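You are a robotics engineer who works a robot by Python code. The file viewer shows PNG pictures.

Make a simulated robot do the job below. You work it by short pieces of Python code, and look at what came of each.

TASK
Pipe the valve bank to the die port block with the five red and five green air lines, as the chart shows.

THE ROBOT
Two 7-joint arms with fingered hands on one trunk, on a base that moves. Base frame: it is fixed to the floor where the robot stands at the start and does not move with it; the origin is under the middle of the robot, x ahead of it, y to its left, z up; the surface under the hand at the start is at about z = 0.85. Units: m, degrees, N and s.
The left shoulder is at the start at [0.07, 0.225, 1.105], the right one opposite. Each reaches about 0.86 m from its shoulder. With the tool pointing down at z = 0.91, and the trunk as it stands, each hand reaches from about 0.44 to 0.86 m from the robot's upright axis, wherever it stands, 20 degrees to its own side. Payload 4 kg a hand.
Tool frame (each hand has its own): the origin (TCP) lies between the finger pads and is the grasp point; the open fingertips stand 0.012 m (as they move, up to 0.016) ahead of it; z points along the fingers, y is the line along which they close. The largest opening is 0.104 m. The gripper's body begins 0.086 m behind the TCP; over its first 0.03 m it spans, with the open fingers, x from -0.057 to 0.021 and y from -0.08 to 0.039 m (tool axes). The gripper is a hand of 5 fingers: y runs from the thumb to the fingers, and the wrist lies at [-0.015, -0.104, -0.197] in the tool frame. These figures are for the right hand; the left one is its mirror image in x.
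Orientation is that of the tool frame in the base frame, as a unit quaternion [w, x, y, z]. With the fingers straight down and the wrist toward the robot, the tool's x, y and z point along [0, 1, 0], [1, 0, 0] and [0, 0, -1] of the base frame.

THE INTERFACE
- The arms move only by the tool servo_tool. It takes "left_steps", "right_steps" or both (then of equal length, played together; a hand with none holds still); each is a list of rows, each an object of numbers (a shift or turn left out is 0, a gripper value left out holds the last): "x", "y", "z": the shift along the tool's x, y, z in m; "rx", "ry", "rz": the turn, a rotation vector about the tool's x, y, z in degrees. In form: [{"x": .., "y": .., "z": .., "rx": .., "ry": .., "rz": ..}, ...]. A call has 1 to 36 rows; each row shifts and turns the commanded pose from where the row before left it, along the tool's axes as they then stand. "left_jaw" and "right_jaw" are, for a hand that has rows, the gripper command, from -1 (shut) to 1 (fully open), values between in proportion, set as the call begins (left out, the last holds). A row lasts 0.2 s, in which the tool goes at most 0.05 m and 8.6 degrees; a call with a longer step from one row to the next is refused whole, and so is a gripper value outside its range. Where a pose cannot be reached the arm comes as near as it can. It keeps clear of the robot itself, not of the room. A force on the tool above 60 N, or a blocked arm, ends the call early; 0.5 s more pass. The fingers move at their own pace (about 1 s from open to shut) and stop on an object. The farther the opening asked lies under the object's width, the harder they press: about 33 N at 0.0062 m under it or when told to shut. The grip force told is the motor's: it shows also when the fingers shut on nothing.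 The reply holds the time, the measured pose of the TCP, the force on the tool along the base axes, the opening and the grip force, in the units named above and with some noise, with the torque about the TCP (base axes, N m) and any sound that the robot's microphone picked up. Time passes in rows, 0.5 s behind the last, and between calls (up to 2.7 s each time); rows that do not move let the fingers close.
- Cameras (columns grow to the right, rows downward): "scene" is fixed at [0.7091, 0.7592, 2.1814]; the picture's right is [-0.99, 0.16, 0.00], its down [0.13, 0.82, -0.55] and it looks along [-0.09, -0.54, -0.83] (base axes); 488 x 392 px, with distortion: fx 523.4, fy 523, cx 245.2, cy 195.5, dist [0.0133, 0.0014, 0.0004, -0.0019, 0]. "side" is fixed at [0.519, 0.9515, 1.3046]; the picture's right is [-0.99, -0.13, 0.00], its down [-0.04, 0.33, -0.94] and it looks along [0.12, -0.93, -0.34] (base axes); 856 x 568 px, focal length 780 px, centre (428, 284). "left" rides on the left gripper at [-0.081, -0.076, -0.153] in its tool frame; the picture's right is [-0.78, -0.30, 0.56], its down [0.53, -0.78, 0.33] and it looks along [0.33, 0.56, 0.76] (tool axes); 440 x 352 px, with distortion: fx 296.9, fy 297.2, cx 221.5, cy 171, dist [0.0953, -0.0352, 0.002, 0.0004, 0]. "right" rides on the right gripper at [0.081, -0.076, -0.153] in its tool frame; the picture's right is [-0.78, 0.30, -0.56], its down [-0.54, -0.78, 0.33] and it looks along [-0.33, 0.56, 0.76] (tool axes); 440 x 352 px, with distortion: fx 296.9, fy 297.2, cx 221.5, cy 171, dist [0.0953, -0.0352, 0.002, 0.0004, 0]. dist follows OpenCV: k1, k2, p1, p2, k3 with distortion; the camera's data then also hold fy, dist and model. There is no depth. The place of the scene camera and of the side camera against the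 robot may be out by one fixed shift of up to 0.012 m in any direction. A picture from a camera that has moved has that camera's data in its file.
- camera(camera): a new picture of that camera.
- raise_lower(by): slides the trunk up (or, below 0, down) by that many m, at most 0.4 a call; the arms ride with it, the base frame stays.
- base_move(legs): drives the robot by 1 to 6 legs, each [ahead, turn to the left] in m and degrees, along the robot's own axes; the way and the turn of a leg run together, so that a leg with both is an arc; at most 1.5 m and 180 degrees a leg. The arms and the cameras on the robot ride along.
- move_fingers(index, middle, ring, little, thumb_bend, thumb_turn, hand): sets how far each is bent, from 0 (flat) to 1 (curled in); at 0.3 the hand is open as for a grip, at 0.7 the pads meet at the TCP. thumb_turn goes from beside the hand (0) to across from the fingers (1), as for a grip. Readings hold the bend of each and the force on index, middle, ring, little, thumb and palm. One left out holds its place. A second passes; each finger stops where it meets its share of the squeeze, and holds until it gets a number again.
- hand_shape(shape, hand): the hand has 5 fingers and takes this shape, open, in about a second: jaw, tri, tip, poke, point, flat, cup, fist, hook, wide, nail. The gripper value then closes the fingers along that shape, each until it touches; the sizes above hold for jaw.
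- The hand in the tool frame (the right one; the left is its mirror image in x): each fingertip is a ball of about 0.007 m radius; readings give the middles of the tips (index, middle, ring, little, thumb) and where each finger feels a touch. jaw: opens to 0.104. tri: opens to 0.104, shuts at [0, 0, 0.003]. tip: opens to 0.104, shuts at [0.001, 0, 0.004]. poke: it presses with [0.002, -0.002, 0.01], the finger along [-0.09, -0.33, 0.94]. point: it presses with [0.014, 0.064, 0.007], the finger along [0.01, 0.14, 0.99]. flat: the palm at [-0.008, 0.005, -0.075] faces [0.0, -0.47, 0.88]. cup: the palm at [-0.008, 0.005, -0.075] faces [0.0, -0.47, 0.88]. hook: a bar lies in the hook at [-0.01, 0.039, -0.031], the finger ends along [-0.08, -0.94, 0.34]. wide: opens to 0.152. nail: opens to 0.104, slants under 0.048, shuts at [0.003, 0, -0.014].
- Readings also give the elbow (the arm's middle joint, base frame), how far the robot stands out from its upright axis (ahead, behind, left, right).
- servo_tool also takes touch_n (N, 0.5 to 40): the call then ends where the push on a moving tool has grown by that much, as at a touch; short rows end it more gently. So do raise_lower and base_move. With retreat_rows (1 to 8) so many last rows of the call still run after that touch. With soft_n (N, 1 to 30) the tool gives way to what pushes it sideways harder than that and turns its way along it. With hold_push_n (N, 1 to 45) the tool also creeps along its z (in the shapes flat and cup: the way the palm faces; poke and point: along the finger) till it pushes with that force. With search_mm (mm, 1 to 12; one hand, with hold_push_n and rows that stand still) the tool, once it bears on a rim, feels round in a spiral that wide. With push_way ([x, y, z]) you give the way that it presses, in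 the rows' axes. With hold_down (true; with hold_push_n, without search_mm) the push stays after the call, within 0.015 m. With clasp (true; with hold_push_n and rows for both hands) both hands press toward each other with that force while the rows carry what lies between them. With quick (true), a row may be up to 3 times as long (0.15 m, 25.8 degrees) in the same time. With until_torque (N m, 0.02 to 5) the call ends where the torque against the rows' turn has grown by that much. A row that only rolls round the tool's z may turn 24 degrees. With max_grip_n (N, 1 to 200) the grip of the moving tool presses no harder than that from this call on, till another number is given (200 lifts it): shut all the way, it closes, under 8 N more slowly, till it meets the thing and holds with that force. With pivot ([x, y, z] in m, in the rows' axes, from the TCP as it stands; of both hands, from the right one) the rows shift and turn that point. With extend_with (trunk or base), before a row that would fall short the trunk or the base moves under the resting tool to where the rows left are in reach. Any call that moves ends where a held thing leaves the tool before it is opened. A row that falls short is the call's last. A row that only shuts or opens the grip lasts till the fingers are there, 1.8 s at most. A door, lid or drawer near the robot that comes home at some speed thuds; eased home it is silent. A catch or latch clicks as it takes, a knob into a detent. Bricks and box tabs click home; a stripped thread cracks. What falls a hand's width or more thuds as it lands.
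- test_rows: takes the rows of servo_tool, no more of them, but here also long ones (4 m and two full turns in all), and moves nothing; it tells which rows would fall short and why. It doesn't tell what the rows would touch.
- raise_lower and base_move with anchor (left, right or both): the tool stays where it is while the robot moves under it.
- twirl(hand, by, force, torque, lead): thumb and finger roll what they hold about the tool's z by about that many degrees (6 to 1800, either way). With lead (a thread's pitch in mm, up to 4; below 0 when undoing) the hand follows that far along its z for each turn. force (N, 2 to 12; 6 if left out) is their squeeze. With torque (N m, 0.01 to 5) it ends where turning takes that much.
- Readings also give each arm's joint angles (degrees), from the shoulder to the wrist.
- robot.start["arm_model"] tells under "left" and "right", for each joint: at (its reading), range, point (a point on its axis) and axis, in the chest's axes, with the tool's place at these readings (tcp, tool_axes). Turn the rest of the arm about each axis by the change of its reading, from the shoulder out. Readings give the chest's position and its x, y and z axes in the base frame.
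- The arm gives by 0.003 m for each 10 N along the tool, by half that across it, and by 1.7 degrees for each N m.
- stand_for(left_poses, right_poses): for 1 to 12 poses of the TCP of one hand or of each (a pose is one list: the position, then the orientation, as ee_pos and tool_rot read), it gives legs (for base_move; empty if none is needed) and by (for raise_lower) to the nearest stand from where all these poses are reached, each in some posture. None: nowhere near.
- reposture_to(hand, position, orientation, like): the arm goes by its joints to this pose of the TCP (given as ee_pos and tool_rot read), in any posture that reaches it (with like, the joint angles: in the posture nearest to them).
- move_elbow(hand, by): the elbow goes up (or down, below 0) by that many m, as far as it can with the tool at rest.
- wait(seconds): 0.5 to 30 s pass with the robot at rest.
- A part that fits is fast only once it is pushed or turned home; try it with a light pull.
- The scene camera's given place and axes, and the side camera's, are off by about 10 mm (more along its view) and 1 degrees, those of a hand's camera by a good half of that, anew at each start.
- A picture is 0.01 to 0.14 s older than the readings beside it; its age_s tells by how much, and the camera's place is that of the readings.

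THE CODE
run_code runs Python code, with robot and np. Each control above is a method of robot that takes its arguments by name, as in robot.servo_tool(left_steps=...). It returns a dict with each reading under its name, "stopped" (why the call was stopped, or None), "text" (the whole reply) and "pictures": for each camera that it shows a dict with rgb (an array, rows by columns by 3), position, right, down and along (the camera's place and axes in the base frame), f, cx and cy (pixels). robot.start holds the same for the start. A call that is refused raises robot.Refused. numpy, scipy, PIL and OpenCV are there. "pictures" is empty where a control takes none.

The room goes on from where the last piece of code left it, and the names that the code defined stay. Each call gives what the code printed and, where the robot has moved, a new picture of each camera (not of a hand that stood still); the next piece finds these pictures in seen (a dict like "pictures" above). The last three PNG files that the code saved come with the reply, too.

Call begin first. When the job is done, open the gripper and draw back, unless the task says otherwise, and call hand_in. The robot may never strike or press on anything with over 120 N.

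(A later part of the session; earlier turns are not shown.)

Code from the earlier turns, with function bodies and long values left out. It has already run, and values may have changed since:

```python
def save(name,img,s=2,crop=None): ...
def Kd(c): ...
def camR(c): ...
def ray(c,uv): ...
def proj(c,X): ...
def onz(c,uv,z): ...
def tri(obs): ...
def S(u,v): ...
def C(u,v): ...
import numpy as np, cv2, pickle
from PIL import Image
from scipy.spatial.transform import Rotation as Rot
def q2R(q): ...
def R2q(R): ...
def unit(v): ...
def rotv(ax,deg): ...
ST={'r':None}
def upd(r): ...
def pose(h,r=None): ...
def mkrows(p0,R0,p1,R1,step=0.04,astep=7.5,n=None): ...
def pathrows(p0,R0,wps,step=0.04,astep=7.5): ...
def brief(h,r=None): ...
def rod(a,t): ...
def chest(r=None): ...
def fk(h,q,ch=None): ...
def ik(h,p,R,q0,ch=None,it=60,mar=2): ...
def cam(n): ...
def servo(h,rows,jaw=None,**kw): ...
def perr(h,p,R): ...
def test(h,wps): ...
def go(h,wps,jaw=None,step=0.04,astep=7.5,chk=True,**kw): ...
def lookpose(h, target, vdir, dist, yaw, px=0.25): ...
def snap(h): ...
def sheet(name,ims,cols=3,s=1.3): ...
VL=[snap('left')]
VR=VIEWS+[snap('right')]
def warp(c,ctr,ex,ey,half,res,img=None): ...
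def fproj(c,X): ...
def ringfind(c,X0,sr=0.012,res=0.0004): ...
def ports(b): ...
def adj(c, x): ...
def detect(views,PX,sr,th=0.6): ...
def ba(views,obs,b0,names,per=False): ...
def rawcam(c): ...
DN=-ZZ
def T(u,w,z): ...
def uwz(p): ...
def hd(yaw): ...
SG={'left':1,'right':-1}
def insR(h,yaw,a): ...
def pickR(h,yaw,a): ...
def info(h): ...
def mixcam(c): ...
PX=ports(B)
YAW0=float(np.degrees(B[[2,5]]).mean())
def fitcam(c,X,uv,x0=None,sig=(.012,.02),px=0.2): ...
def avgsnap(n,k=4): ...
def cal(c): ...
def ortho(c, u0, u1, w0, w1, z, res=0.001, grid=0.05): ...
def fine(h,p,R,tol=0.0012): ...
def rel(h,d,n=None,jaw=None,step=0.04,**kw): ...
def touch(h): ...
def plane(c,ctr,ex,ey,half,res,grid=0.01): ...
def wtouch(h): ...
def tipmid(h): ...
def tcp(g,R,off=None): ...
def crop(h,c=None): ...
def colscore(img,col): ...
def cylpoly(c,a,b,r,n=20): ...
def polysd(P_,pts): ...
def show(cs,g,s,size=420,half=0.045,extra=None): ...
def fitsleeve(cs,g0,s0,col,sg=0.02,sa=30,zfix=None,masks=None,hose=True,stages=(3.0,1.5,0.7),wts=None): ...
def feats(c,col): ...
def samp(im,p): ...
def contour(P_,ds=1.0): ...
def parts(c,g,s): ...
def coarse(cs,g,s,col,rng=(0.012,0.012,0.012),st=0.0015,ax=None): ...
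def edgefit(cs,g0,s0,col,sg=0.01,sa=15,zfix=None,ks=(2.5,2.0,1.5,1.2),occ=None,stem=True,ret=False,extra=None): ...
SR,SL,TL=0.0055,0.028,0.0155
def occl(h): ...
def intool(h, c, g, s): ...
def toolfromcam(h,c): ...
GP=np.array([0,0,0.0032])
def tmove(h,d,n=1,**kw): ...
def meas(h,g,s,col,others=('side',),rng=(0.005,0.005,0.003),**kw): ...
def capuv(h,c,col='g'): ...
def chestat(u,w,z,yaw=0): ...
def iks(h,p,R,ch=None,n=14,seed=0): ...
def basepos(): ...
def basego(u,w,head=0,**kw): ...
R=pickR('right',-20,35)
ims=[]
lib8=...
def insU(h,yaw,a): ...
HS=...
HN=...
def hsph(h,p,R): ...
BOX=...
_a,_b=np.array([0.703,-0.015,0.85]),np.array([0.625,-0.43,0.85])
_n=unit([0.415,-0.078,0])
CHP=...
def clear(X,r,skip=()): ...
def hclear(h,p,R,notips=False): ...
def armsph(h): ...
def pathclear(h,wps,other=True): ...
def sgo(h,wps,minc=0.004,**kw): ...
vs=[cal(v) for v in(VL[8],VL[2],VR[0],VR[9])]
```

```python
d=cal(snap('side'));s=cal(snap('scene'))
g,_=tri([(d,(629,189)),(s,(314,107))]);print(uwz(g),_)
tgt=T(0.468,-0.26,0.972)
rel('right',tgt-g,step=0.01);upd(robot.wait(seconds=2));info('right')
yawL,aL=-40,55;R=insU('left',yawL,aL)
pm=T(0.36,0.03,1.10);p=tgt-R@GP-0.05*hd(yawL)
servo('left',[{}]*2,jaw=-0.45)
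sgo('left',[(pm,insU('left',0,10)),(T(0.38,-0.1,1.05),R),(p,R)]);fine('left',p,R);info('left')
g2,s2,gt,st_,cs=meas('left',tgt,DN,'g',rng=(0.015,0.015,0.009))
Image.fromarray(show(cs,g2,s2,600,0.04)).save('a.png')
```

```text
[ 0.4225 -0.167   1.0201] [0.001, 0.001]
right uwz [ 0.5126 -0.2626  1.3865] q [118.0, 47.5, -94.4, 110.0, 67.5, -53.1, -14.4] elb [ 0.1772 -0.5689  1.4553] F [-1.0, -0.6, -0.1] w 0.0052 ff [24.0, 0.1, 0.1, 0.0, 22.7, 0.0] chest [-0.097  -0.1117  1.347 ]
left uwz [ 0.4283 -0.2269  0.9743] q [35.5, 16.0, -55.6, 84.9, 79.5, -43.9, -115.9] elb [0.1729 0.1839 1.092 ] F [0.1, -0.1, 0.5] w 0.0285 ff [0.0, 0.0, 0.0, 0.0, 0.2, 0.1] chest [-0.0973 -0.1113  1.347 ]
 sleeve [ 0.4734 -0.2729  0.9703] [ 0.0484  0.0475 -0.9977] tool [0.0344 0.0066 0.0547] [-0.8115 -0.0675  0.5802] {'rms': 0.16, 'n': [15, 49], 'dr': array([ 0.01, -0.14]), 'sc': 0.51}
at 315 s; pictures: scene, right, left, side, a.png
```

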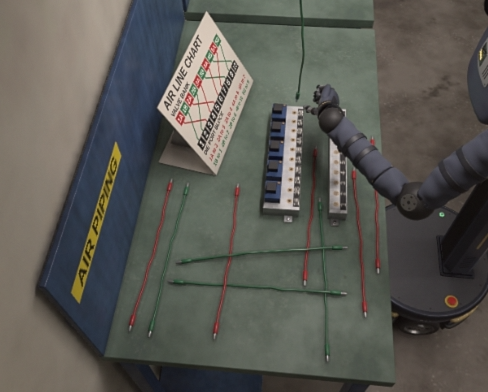

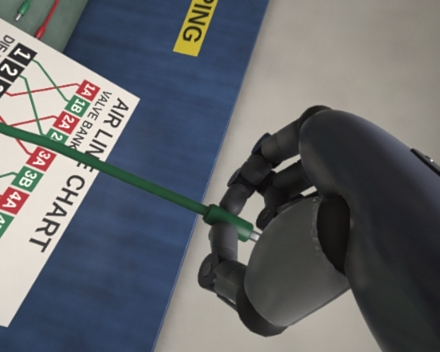

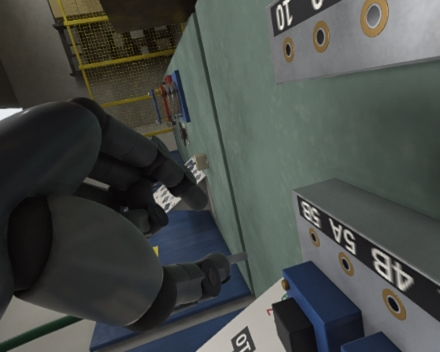

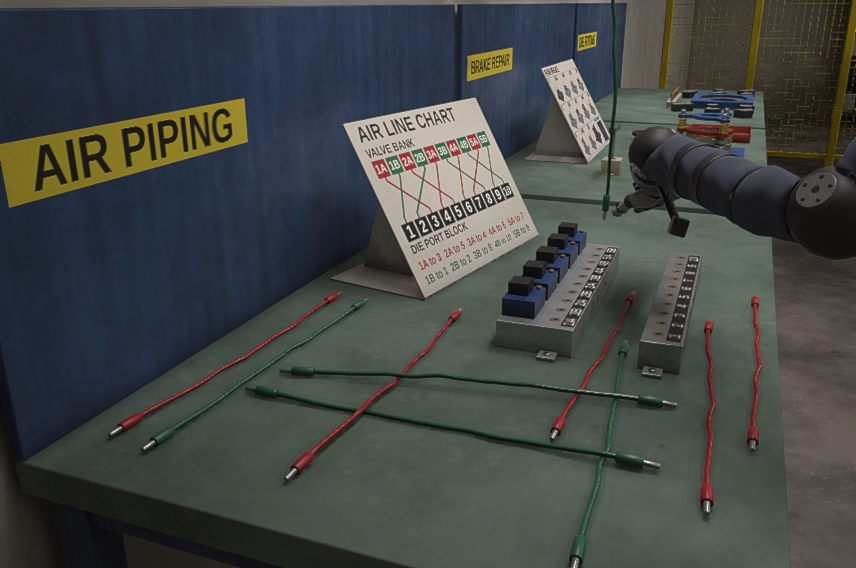

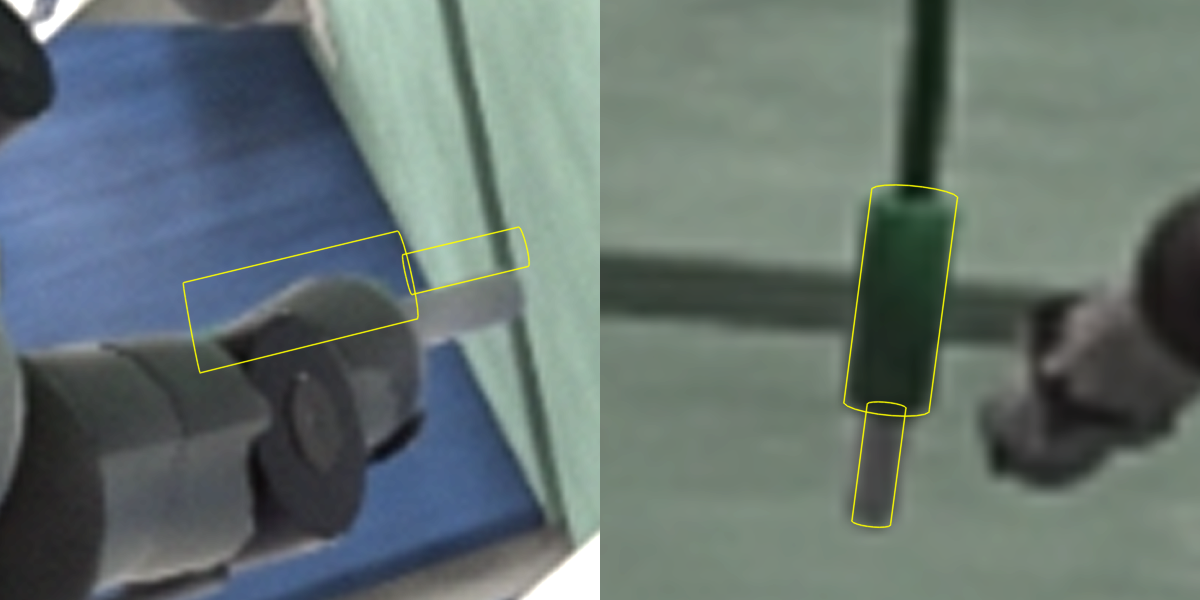

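```python
RAY={'left':unit([0.081,0.076,0.156]),'right':unit([-0.081,0.076,0.156])}
g=T(0.472,-0.262,0.972)
p=g-R@(GP+0.04*RAY['left']);go('left',[(p,R)],step=0.01,chk=False)
g2,s2,gt,st_,cs=meas('left',g,DN,'g',rng=(0.01,0.012,0.006));ims=[show(cs,g2,s2,450,0.04)]
nf=R.T@hd(yawL)
tmove('left',gt-GP-0.022*nf,3);tmove('left',0.022*nf,4)
g2,s2,gt,st_,cs=meas('left',g2,DN,'g',rng=(0.004,0.004,0.002));ims.append(show(cs,g2,s2,450,0.04))
Image.fromarray(np.hstack(ims)).save('a.png')
```

```text
sleeve [ 0.4752 -0.2658  0.9721] [-0.0945  0.235  -0.9674] tool [0.0222 0.0172 0.0391] [-0.9198 -0.1267  0.3709] {'rms': 0.28, 'n': [132, 22], 'dr': array([ 0.03, -0.07]), 'sc': 0.67}
 sleeve [ 0.474  -0.2576  0.9735] [ 0.0466 -0.034  -0.9983] tool [-0.0041 -0.0052 -0.0016] [-0.7855 -0.0121  0.6186] {'rms': 0.31, 'n': [169, 39], 'dr': array([-0.19, -0.31]), 'sc': 0.87}
at 318 s; pictures: scene, left, side, a.png
```

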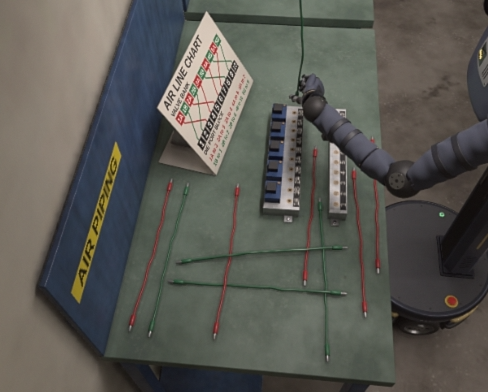

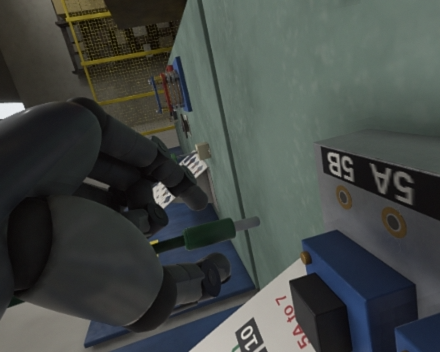

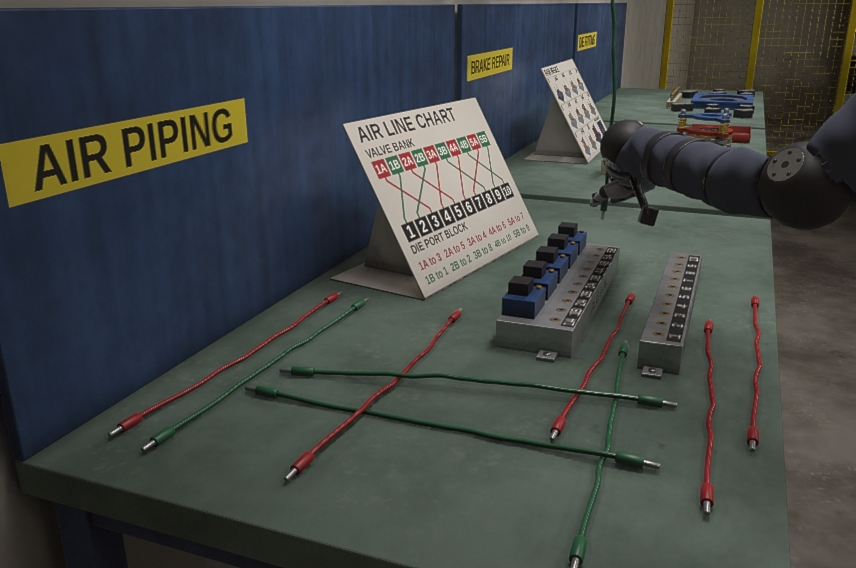

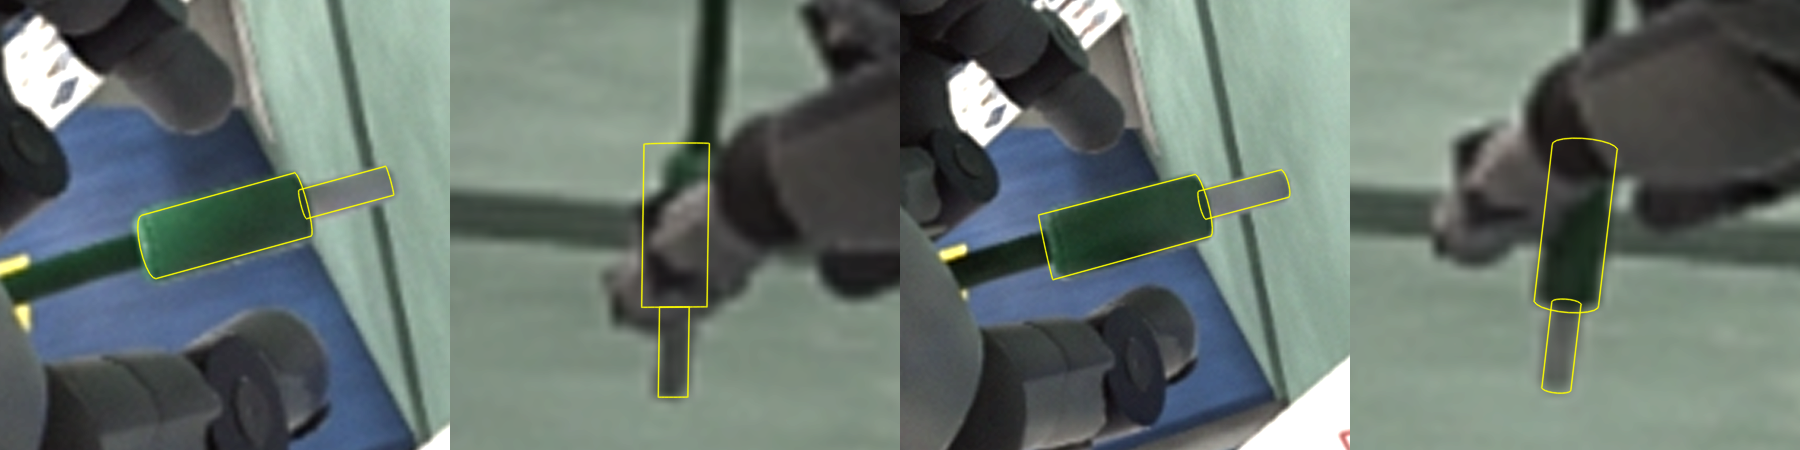

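```python
tmove('left',-0.03*nf,3)
yawL,aL=-15,53;R=insU('left',yawL,aL);nf=R.T@hd(yawL)
g=T(0.474,-0.260,0.973)
p=g-R@(GP+0.04*RAY['left']);go('left',[(p,R)],step=0.01)
g2,s2,gt,st_,cs=meas('left',g,DN,'g',rng=(0.008,0.01,0.004),sa=3);ims=[show(cs,g2,s2,450,0.04)]
tmove('left',gt-GP-0.022*nf,3);tmove('left',0.022*nf,4)
g2,s2,gt,st_,cs=meas('left',g2,DN,'g',rng=(0.004,0.004,0.002),sa=3);ims.append(show(cs,g2,s2,450,0.04))
Image.fromarray(np.hstack(ims)).save('a.png');info('left')
```

```text
sleeve [ 0.4714 -0.2558  0.9745] [ 0.0548 -0.0576 -0.9968] tool [0.0156 0.0122 0.0305] [-0.755   0.0425  0.6542] {'rms': 0.32, 'n': [137, 51], 'dr': array([-0.2 , -0.34]), 'sc': 1.01}
 sleeve [ 0.4727 -0.2589  0.9737] [ 0.0058 -0.0185 -0.9998] tool [0.0002 0.0009 0.0052] [-0.7939  0.0174  0.6076] {'rms': 0.37, 'n': [165, 27], 'dr': array([-0.03, -0.02]), 'sc': 0.74}
left uwz [ 0.4692 -0.2575  0.9773] q [31.1, 5.0, -52.2, 84.4, 35.3, -39.0, -74.6] elb [0.1585 0.1226 1.0688] F [-1.2, -0.8, 0.3] w 0.0285 ff [0.0, 0.0, 0.1, 0.0, 0.0, 0.0] chest [-0.0961 -0.1118  1.3464]
at 323 s; pictures: scene, left, side, a.png
```

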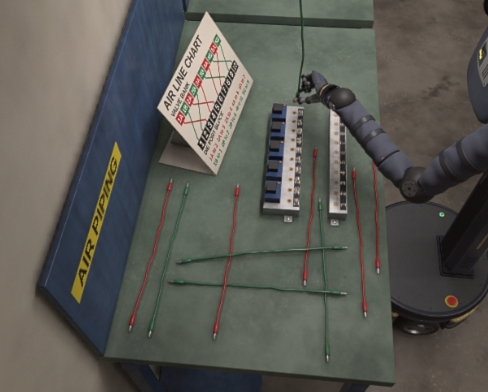

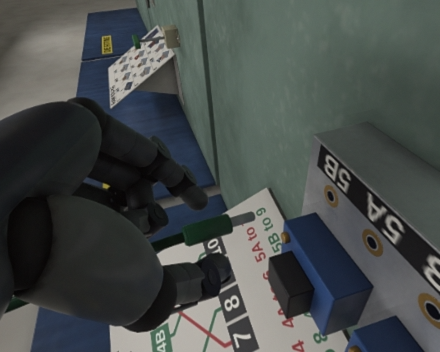

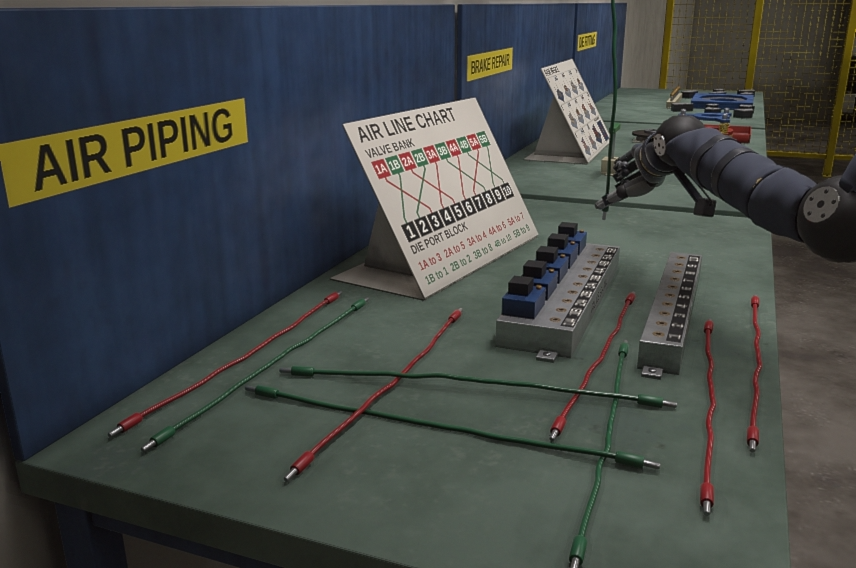

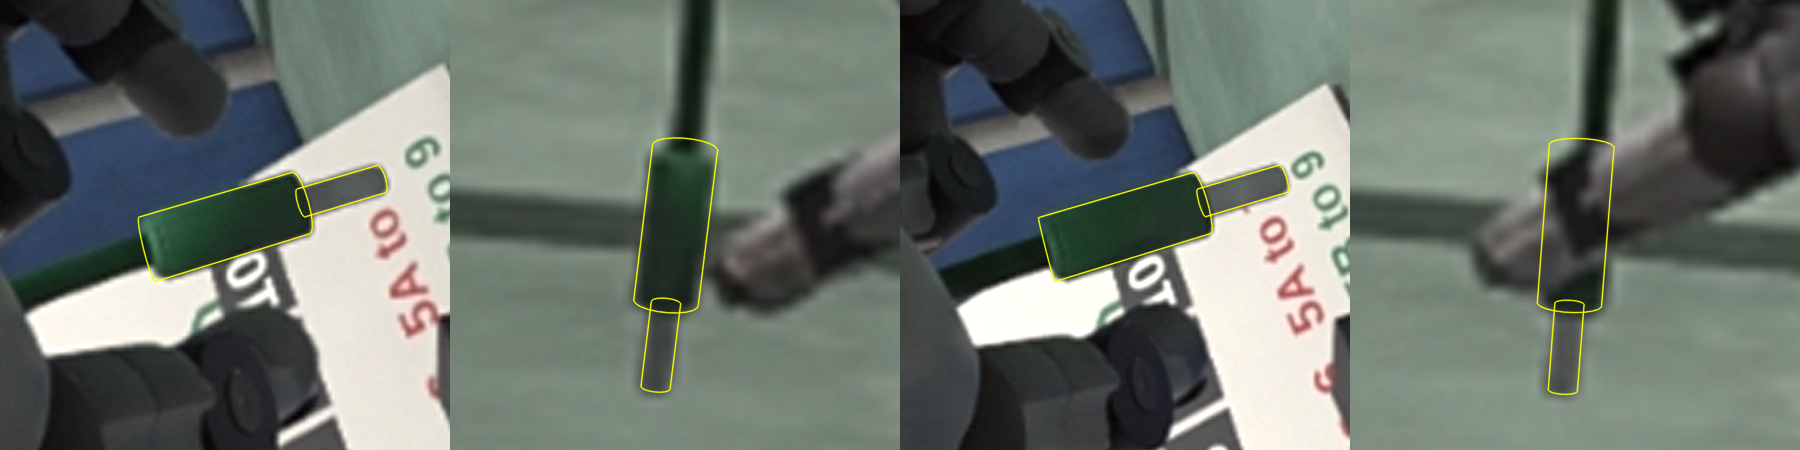

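```python
def regcam(c,sr=0.004,th=0.75,verbose=False,free=None):
    ob=[]
    for k,X in enumerate(PX):
        if free is not None and k not in free: continue
        if np.linalg.norm(X-c['position'])>0.5: continue
        uv=fproj(c,X)
        if not(14<uv[0]<426 and 14<uv[1]<338) or (X-c['position'])@c['along']<0.03: continue
        o=ringfind(c,X,sr)
        if o and o[1]>th: ob.append((k,o[0]))
    if not ob: return c
    x,res=fitcam(c,PX[[o[0] for o in ob]],np.array([o[1] for o in ob]),sig=(0.0007,0.0015),px=0.2)
    if verbose: print('reg',[o[0] for o in ob],x,np.abs(res).max())
    return adj(c,x)
c=regcam(cs[0],verbose=True);d=cal(avgsnap('side',6))
g2,s2,q=edgefit([c,d],g2,DN,'g',occ=occl('left'),sa=3);print(uwz(g2),uwz(s2),intool('left',c,g2,s2),q)
v=unit(np.cross(s2,g2-c['position']))
im=plane(c,g2,s2,v,(0.04,0.012),0.00005,0.005)
g3,s3,q=edgefit([cal(VL[4])],T(0.4029,-0.125,0.8565),hd(-90),'r',zfix=0.8565);im2=plane(cal(VL[4]),g3,s3,unit(np.cross(s3,g3-cal(VL[4])['position'])),(0.04,0.012),0.00005,0.005)
Image.fromarray(np.vstack([np.clip(im*1.6,0,255).astype(np.uint8),im2])).save('a.png')
```

```text
reg [8, 9] [ 0.0007  0.0005 -0.0004  0.0004 -0.0007 -0.0001] 0.021273021795991554
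[ 0.4726 -0.2578  0.9733] [ 0.0002 -0.015  -0.9999] (array([0.0002, 0.0007, 0.0048]), array([-0.7975,  0.016 ,  0.6029])) {'rms': 0.37, 'n': [164, 26], 'dr': array([-0.03, -0.01])}
at 323 s; pictures: a.png
```

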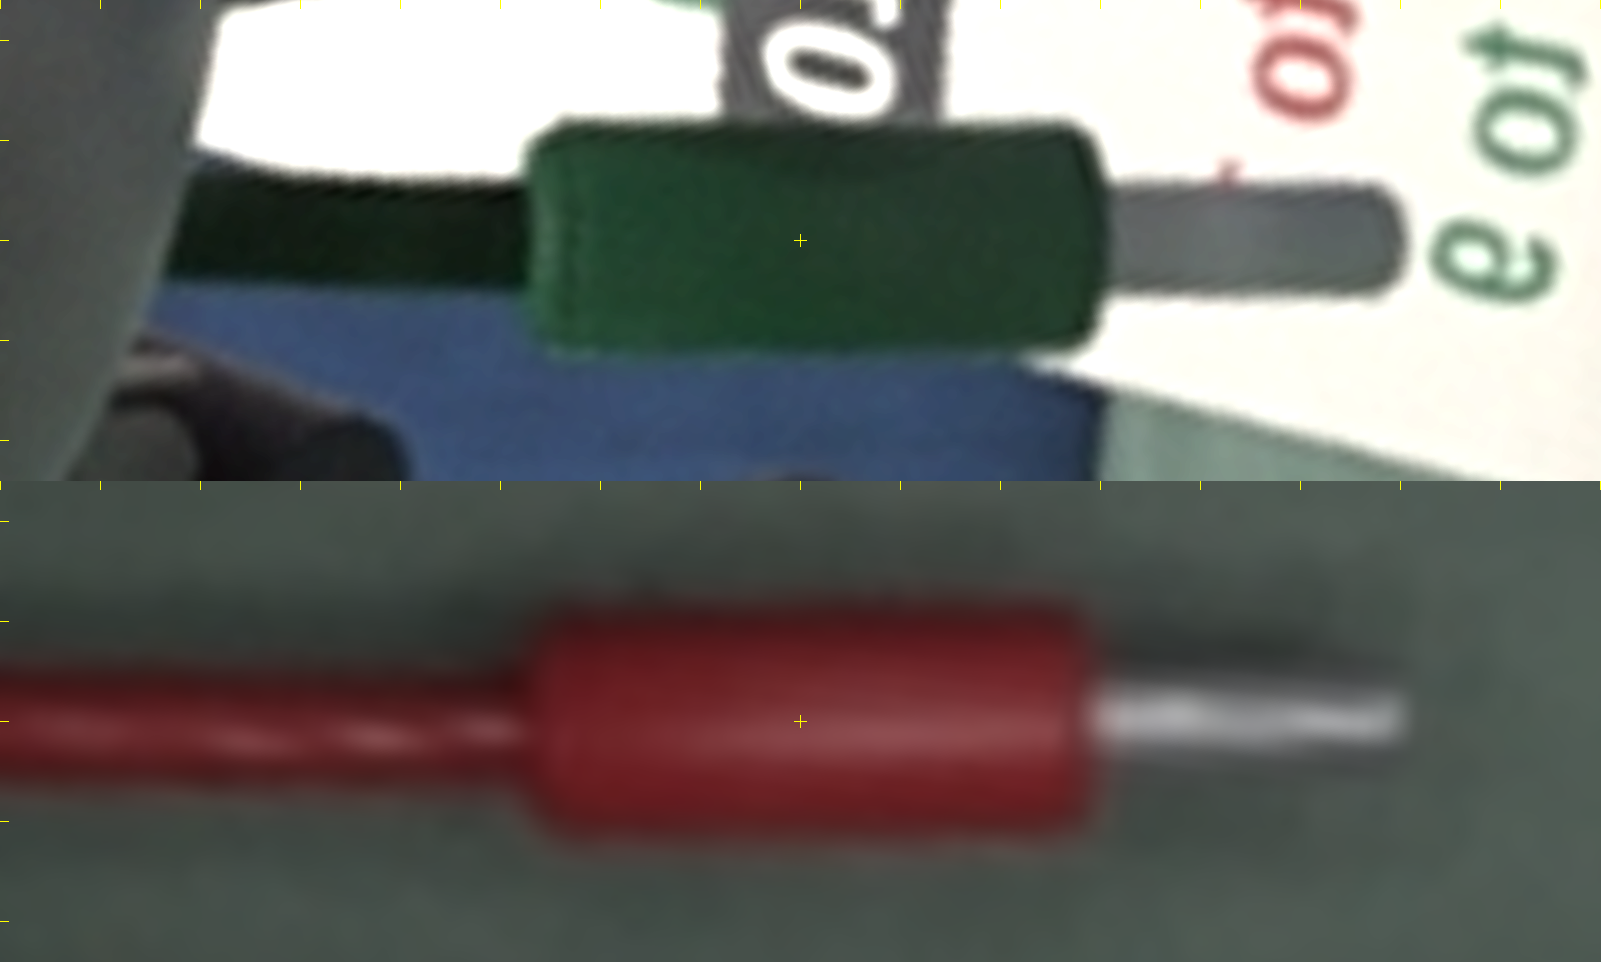

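```python
GP=np.array([-0.0005,0.0003,0.0031])
def both(rl,rr,jl=None,jr=None,**kw):
    n=max(len(rl),len(rr));rl=rl+[{}]*(n-len(rl));rr=rr+[{}]*(n-len(rr));a={}
    if jl is not None: a['left_jaw']=jl
    if jr is not None: a['right_jaw']=jr
    for i in range(0,n,36):
        r=upd(robot.servo_tool(left_steps=rl[i:i+36],right_steps=rr[i:i+36],**a,**kw))
        if r['stopped']: print('STOPPED:',r['stopped']);break
    return r
def relrows(h,d,n,dR=None):
    p,R=pose(h);return mkrows(p,R,p+np.array(d,float),R if dR is None else dR@R,n=n)
def meas(h,g,s,col,others=('side',),rng=(0.005,0.005,0.003),quiet=False,**kw):
    cs=[regcam(cal(snap(h)))]+[cal(snap(o)) for o in others]
    g1,sc1=coarse(cs,g,s,col,rng) if rng else (g,0)
    g2,s2,q=edgefit(cs,g1,s,col,occ=occl(h),**kw);gt,st_=intool(h,cs[0],g2,s2);q['sc']=round(sc1,2)
    if not quiet: print(' t',ST['r']['time_s'],'sleeve',uwz(g2),uwz(s2),'tool',gt,st_,q)
    return g2,s2,gt,st_,cs
def noff(h,n):
    r=ST['r'];t=r.get(h+'_touch');tp=np.array(r[h+'_fingertips'])
    if not t or t[0] is None or t[4] is None: return None
    return round(float(((np.array(t[0])-tp[0])+(np.array(t[4])-tp[4]))@n/2),4)
gt=np.array([0.0002,0.0007,0.0048]);tmove('left',gt-GP,1)
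r=servo('left',[{}]*5,jaw=-1,max_grip_n=5);touch('left');print(noff('left',nf))
g2,s2,gt,st_,cs=meas('left',g2,DN,'g',rng=None,sa=4);ims=[show(cs,g2,s2,450,0.04)]
port=PX[9];LT=SL/2+TL
dl=port+[0,0,0.005]-(g2+s2*LT)
both(relrows('left',dl,5),relrows('right',dl+[0,0,-0.03],5));touch('left');print(noff('left',nf),ST['r']['right_finger forces'])
g2,s2,gt,st_,cs=meas('left',g2+dl,s2,'g',rng=(0.003,0.003,0.003),sa=4);ims.append(show(cs,g2,s2,450,0.04,extra=[port]));print('tip-port',uwz(g2+s2*LT-port))
Image.fromarray(np.hstack(ims)).save('a.png')
```

```text
tips [-0.0011, 0.0102, 0.0037] [-0.0005, -0.012, 0.0026] touch [[-0.0005, 0.0059, 0.0038], None, None, None, [-0.0006, -0.0058, 0.0018]] ff [4.6, 0.1, 0.0, 0.0, 4.5, 0.1] F [0.02, 0.1, 0.0] Tq [0.0, -0.02, 0.01]
-0.0001
 t 325.8 sleeve [ 0.4716 -0.258   0.9731] [ 0.0227  0.0436 -0.9988] tool [-0.0016  0.001   0.0028] [-0.7929 -0.0472  0.6073] {'rms': 0.42, 'n': [142, 29], 'dr': array([-0.25, -0.1 ]), 'sc': 0}
tips [-0.0011, 0.0102, 0.0037] [-0.0005, -0.012, 0.0026] touch [[-0.0019, 0.0064, 0.0037], None, None, None, [-0.0003, -0.0052, 0.0022]] ff [4.6, 0.0, 0.1, 0.0, 4.5, 0.1] F [0.1, -0.4, -0.3] Tq [-0.02, -0.02, -0.01]
-0.0003 [24.2, 0.1, 0.1, 0.0, 22.6, 0.0]
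 t 327.3 sleeve [ 0.4766 -0.2606  0.9236] [ 0.0346  0.0403 -0.9986] tool [-0.0011  0.0017  0.0042] [-0.7864 -0.047   0.6157] {'rms': 0.48, 'n': [118, 27], 'dr': array([-0.23, -0.02]), 'sc': 0.63}
tip-port [0.0015 0.0004 0.0038]
at 327 s; pictures: scene, right, left, side, a.png
```

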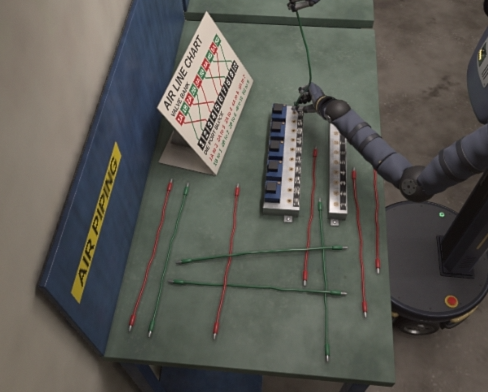

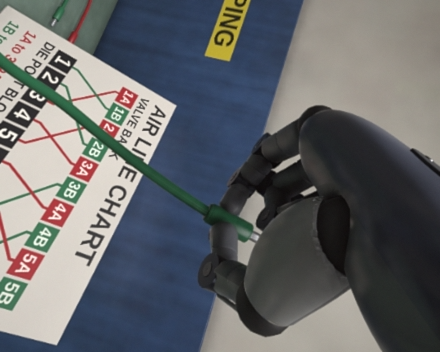

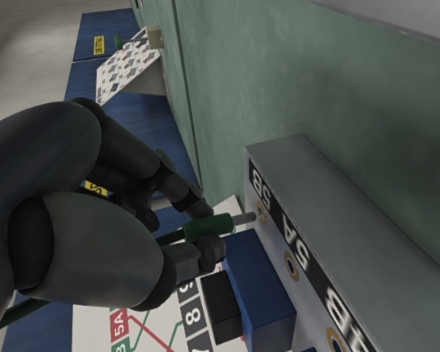

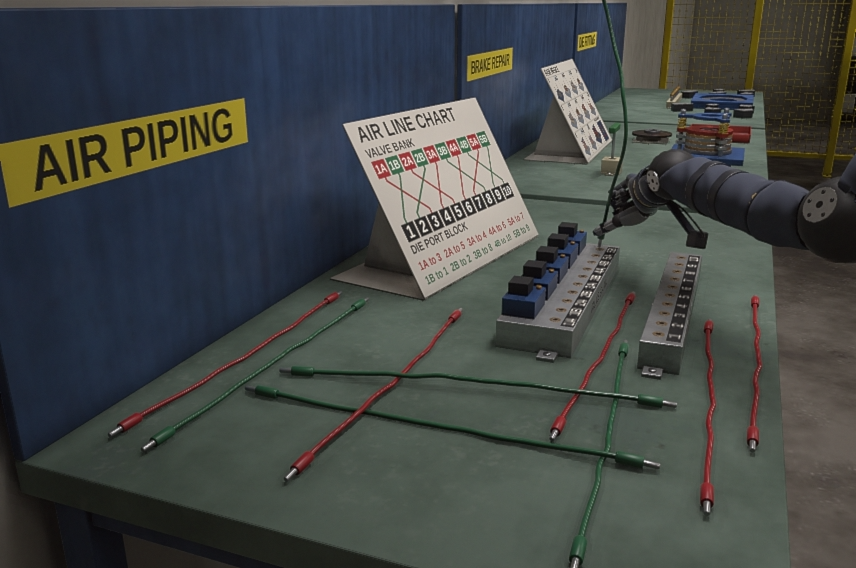

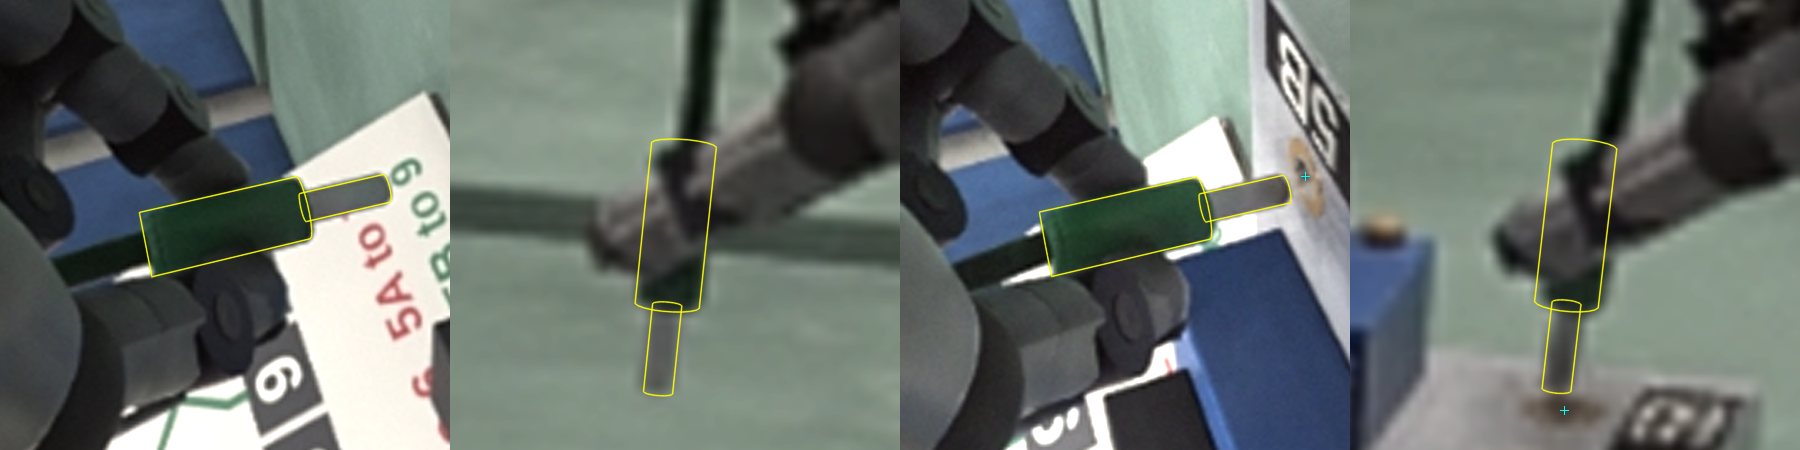

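```python
rel('left',T(-0.0012,-0.0004,0),n=1)
z0=pose('left')[0][2]
r=rel('left',[0,0,-0.022],n=11,touch_n=2.5);touch('left');print('dz',pose('left')[0][2]-z0,noff('left',nf),[l for l in r['text'].split('\n') if 'sound' in l or 'heard' in l])
g2,s2,gt,st_,cs=meas('left',g2+[0,0,pose('left')[0][2]-z0],s2,'g',rng=(0.002,0.002,0.004),sa=5,stem=False);print('tip-port',uwz(g2+s2*LT-port))
Image.fromarray(show(cs,g2,s2,700,0.04,extra=[port])).save('a.png');print(r.keys())
```

```text
STOPPED: stopped in row 6 (left hand): the force on the tool changed by as much as was asked; the commanded pose now lies on the row's line, as far along as the tool got
tips [-0.0011, 0.0102, 0.0037] [-0.0001, -0.0119, 0.0023] touch [[-0.0019, 0.0063, 0.004], None, None, None, [-0.0014, -0.0064, 0.0031]] ff [4.8, 0.0, 0.0, 0.0, 4.7, 0.1] F [0.0, 0.7, 1.9] Tq [0.01, -0.01, 0.0]
dz -0.0045999999999999375 -0.0002 []
 t 329.6 sleeve [ 0.4764 -0.2626  0.9188] [-0.0776  0.1636 -0.9835] tool [-0.0004  0.0019  0.0051] [-0.8579 -0.1367  0.4951] {'rms': 0.35, 'n': [68, 10], 'dr': array([-0.14, -0.04]), 'sc': 0.62}
tip-port [-0.002   0.002  -0.0005]
dict_keys(['stopped', 'text', 'time_s', 'left_ee_pos', 'left_tool_rot', 'left_ft_force', 'left_torque', 'left_grip_width', 'left_finger_force', 'left_shape', 'left_bend', 'left_finger forces', 'left_fingertips', 'left_touch', 'left_joint angles', 'left_elbow', 'right_ee_pos', 'right_tool_rot', 'right_ft_force', 'right_torque', 'right_grip_width', 'right_finger_force', 'right_shape', 'right_bend', 'right_finger forces', 'right_fingertips', 'right_touch', 'right_joint angles', 'right_elbow', "left joints allow a turn about the tool's z of", 'trunk travel left (down, up)', 'robot x, y, heading', 'stands out', 'chest position', 'chest axes', 'stopped in row 6 (left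 hand)', 'pictures'])
at 330 s; pictures: scene, left, side, a.png
```

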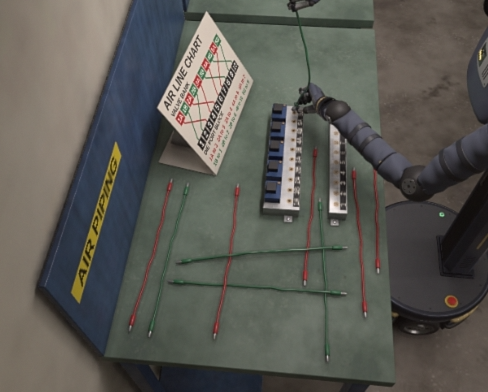

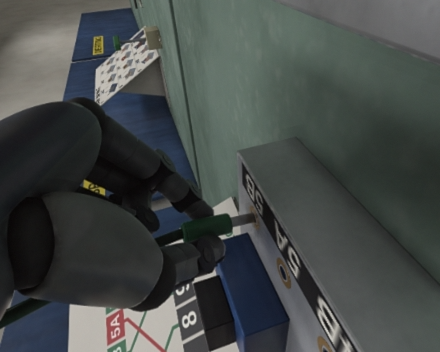

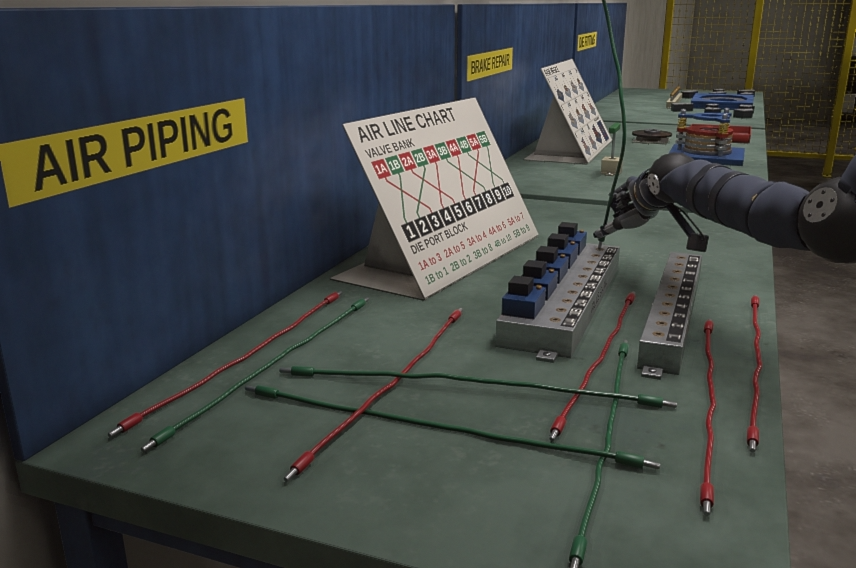

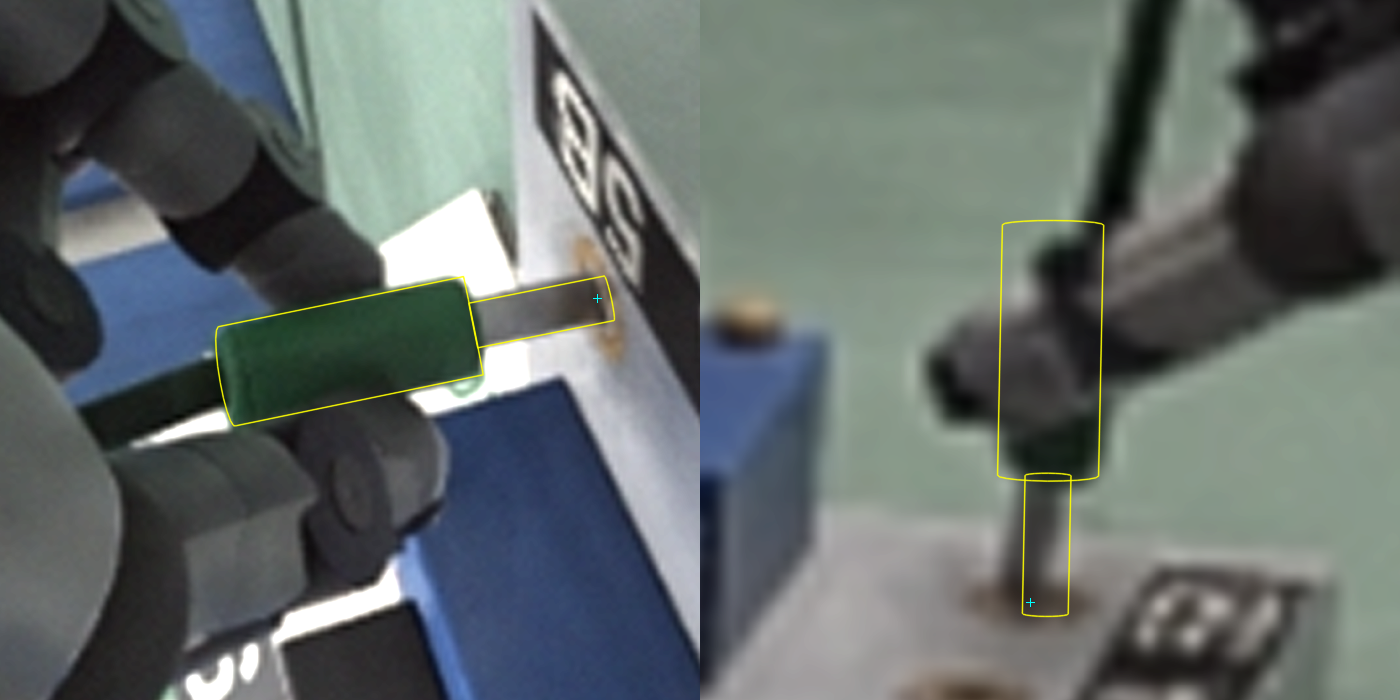

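```python
def sounds(r):
    known=('time_s','left','right','trunk','robot x','stands','chest')
    return [l for l in r['text'].split('\n') if not l.startswith(known)]
servo('left',[{}]*2,jaw=-1,max_grip_n=12)
ims=[]
for i in range(5):
    r=servo('left',relrows('left',[0,0,-0.0015],1)+[{}]*2);print('dz %.4f'%(pose('left')[0][2]-z0),r['left_mean force'],r['left_finger forces'][0],noff('left',nf),sounds(r))
    cs=[cal(snap('left')),cal(snap('side'))];ims.append(show(cs,port+[0,0,0.015],None,360,0.035,extra=[port]))
    if r['left_mean force'][2]>9: break
Image.fromarray(np.hstack([np.vstack([i[:,:360],i[:,360:]]) for i in ims])).save('a.png')
```

```text
dz -0.0066 [-0.45, 0.23, 3.06] 11.8 -0.0014 []
dz -0.0069 [-0.81, 0.82, 4.64] 11.8 -0.0003 []
dz -0.0061 [-1.21, 0.45, 6.72] 12.0 -0.0 []
dz -0.0073 [-1.11, 0.67, 8.01] 12.0 -0.0005 []
dz -0.0077 [-1.44, 1.26, 9.53] 12.1 -0.0002 []
at 337 s; pictures: scene, side, a.png
```

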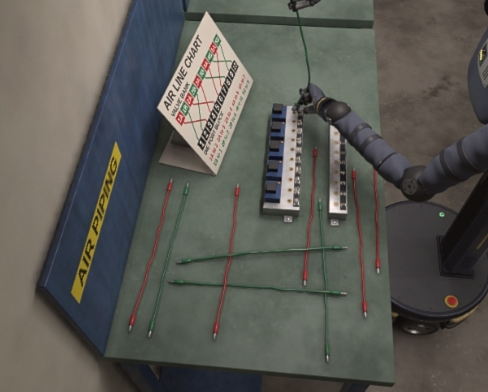

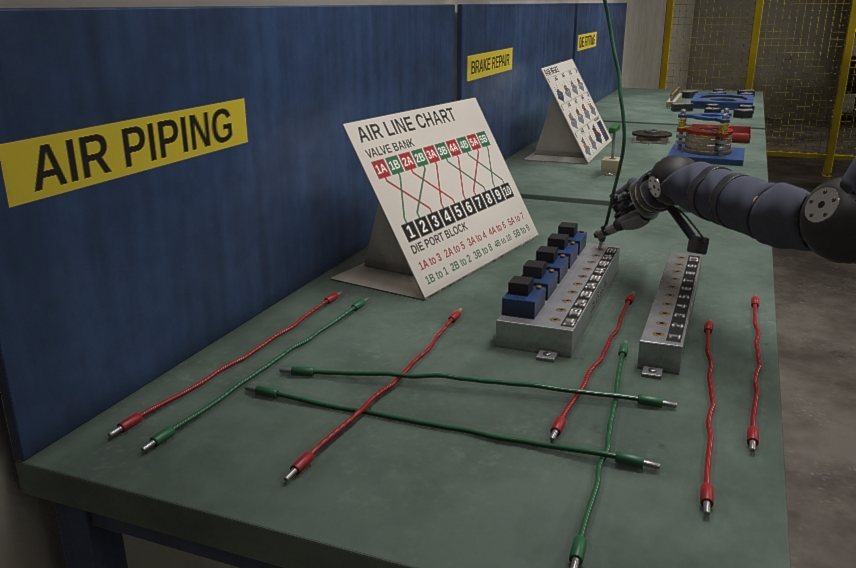

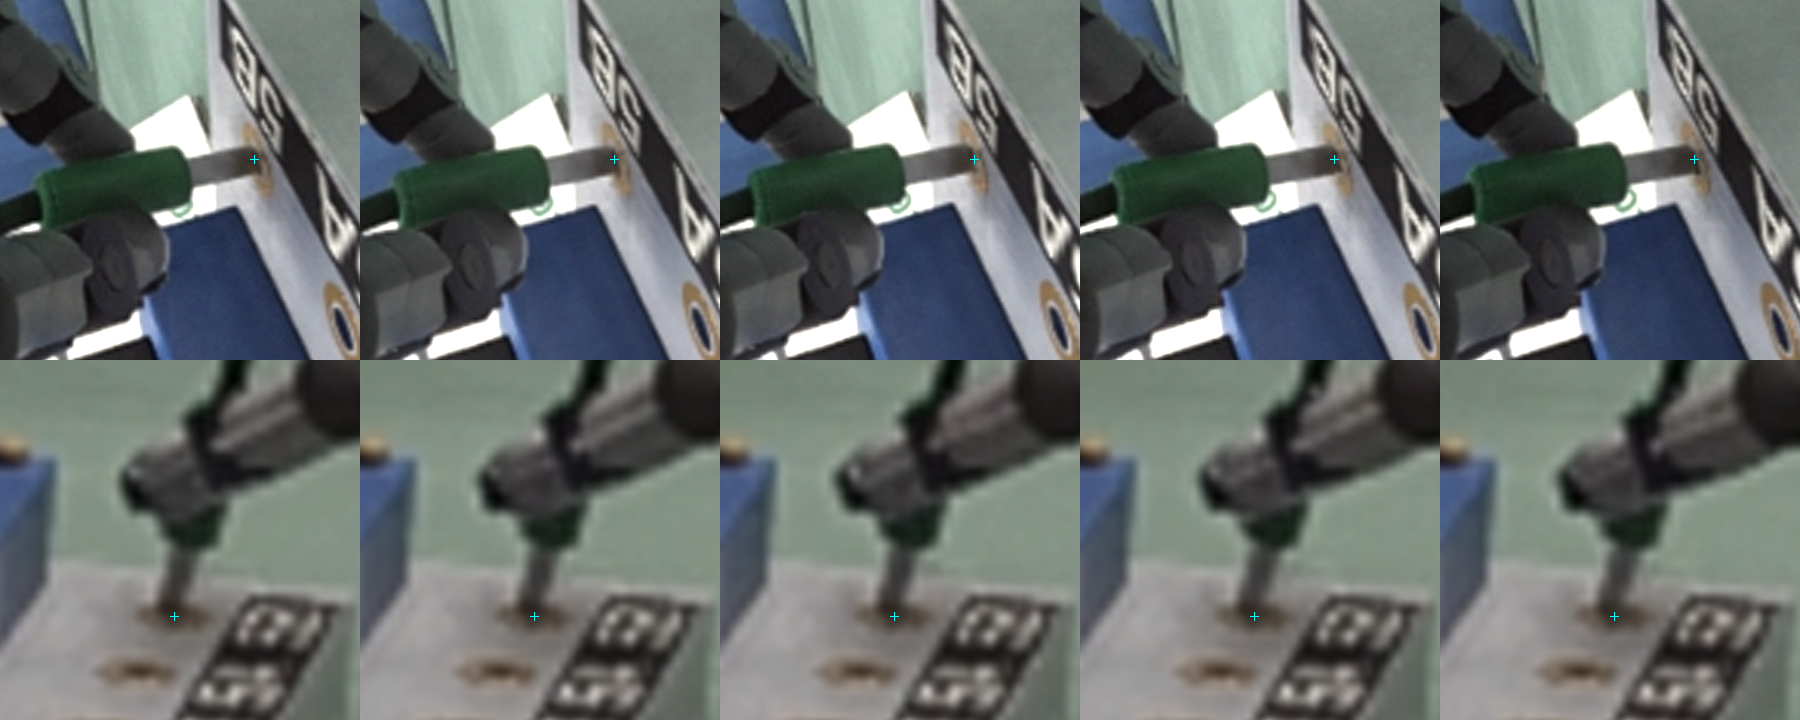

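```python
r=servo('left',relrows('left',[0,0,0.0125],3),jaw=-1,max_grip_n=5);touch('left');print(pose('left')[0][2]-z0,noff('left',nf))
c=regcam(cal(avgsnap('left',3)),verbose=True);d=cal(avgsnap('side',6))
g1,_=coarse([c,d],port+[0,0,0.033],DN,'g',(0.004,0.004,0.004))
g2,s2,q=edgefit([c,d],g1,DN,'g',occ=occl('left'),sa=8,ks=(3,2.5,2,1.5,1.2));print(uwz(g2),uwz(s2),intool('left',c,g2,s2),q,'tip-port',uwz(g2+s2*LT-port))
def vview(c,X,half=(0.016,0.022),res=0.00005,gain=1.5):
    v=unit(np.cross(DN,X-c['position']))*-1
    if v@c['right']<0 and c['name']=='side': v=-v
    im,_,_=warp(c,X+[0,0,0.012],v,DN,half,res);im=np.clip(im*gain,0,255).astype(np.uint8);H,W_=im.shape[:2]
    y=int(H//2+0.012/res)
    for k in(-0.0025,0,0.0025): cv2.line(im,(int(W_//2+k/res),0),(int(W_//2+k/res),H),(0,255,255),1)
    cv2.line(im,(0,y),(W_,y),(0,255,255),1);print(c['name'],'right is',uwz(v));return im
Image.fromarray(np.hstack([vview(c,port),vview(d,port)])).save('a.png')
```

```text
tips [-0.0007, 0.0101, 0.0049] [-0.0004, -0.0117, 0.0032] touch [[-0.0012, 0.0062, 0.0041], None, None, None, [-0.0007, -0.0063, 0.0015]] ff [6.0, 0.0, 0.0, 0.0, 6.1, 0.0] F [0.2, 1.8, -0.3] Tq [-0.03, -0.01, -0.02]
-0.0004999999999999449 -0.0012
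reg [8, 9] [ 0.0004  0.0005  0.0005  0.0007 -0.0002  0.0002] 0.22481708391450184
[ 0.474  -0.2604  0.9234] [ 0.1013  0.0433 -0.9939] (array([-0.0017,  0.0007,  0.0024]), array([-0.7436, -0.0664,  0.6652])) {'rms': 0.45, 'n': [141, 28], 'dr': array([-0.33, -0.06])} tip-port [0.0009 0.0007 0.0038]
left right is [ 0.6346  0.7728 -0.    ]
side right is [-0.9884 -0.1521  0.    ]
at 338 s; pictures: scene, left, side, a.png
```

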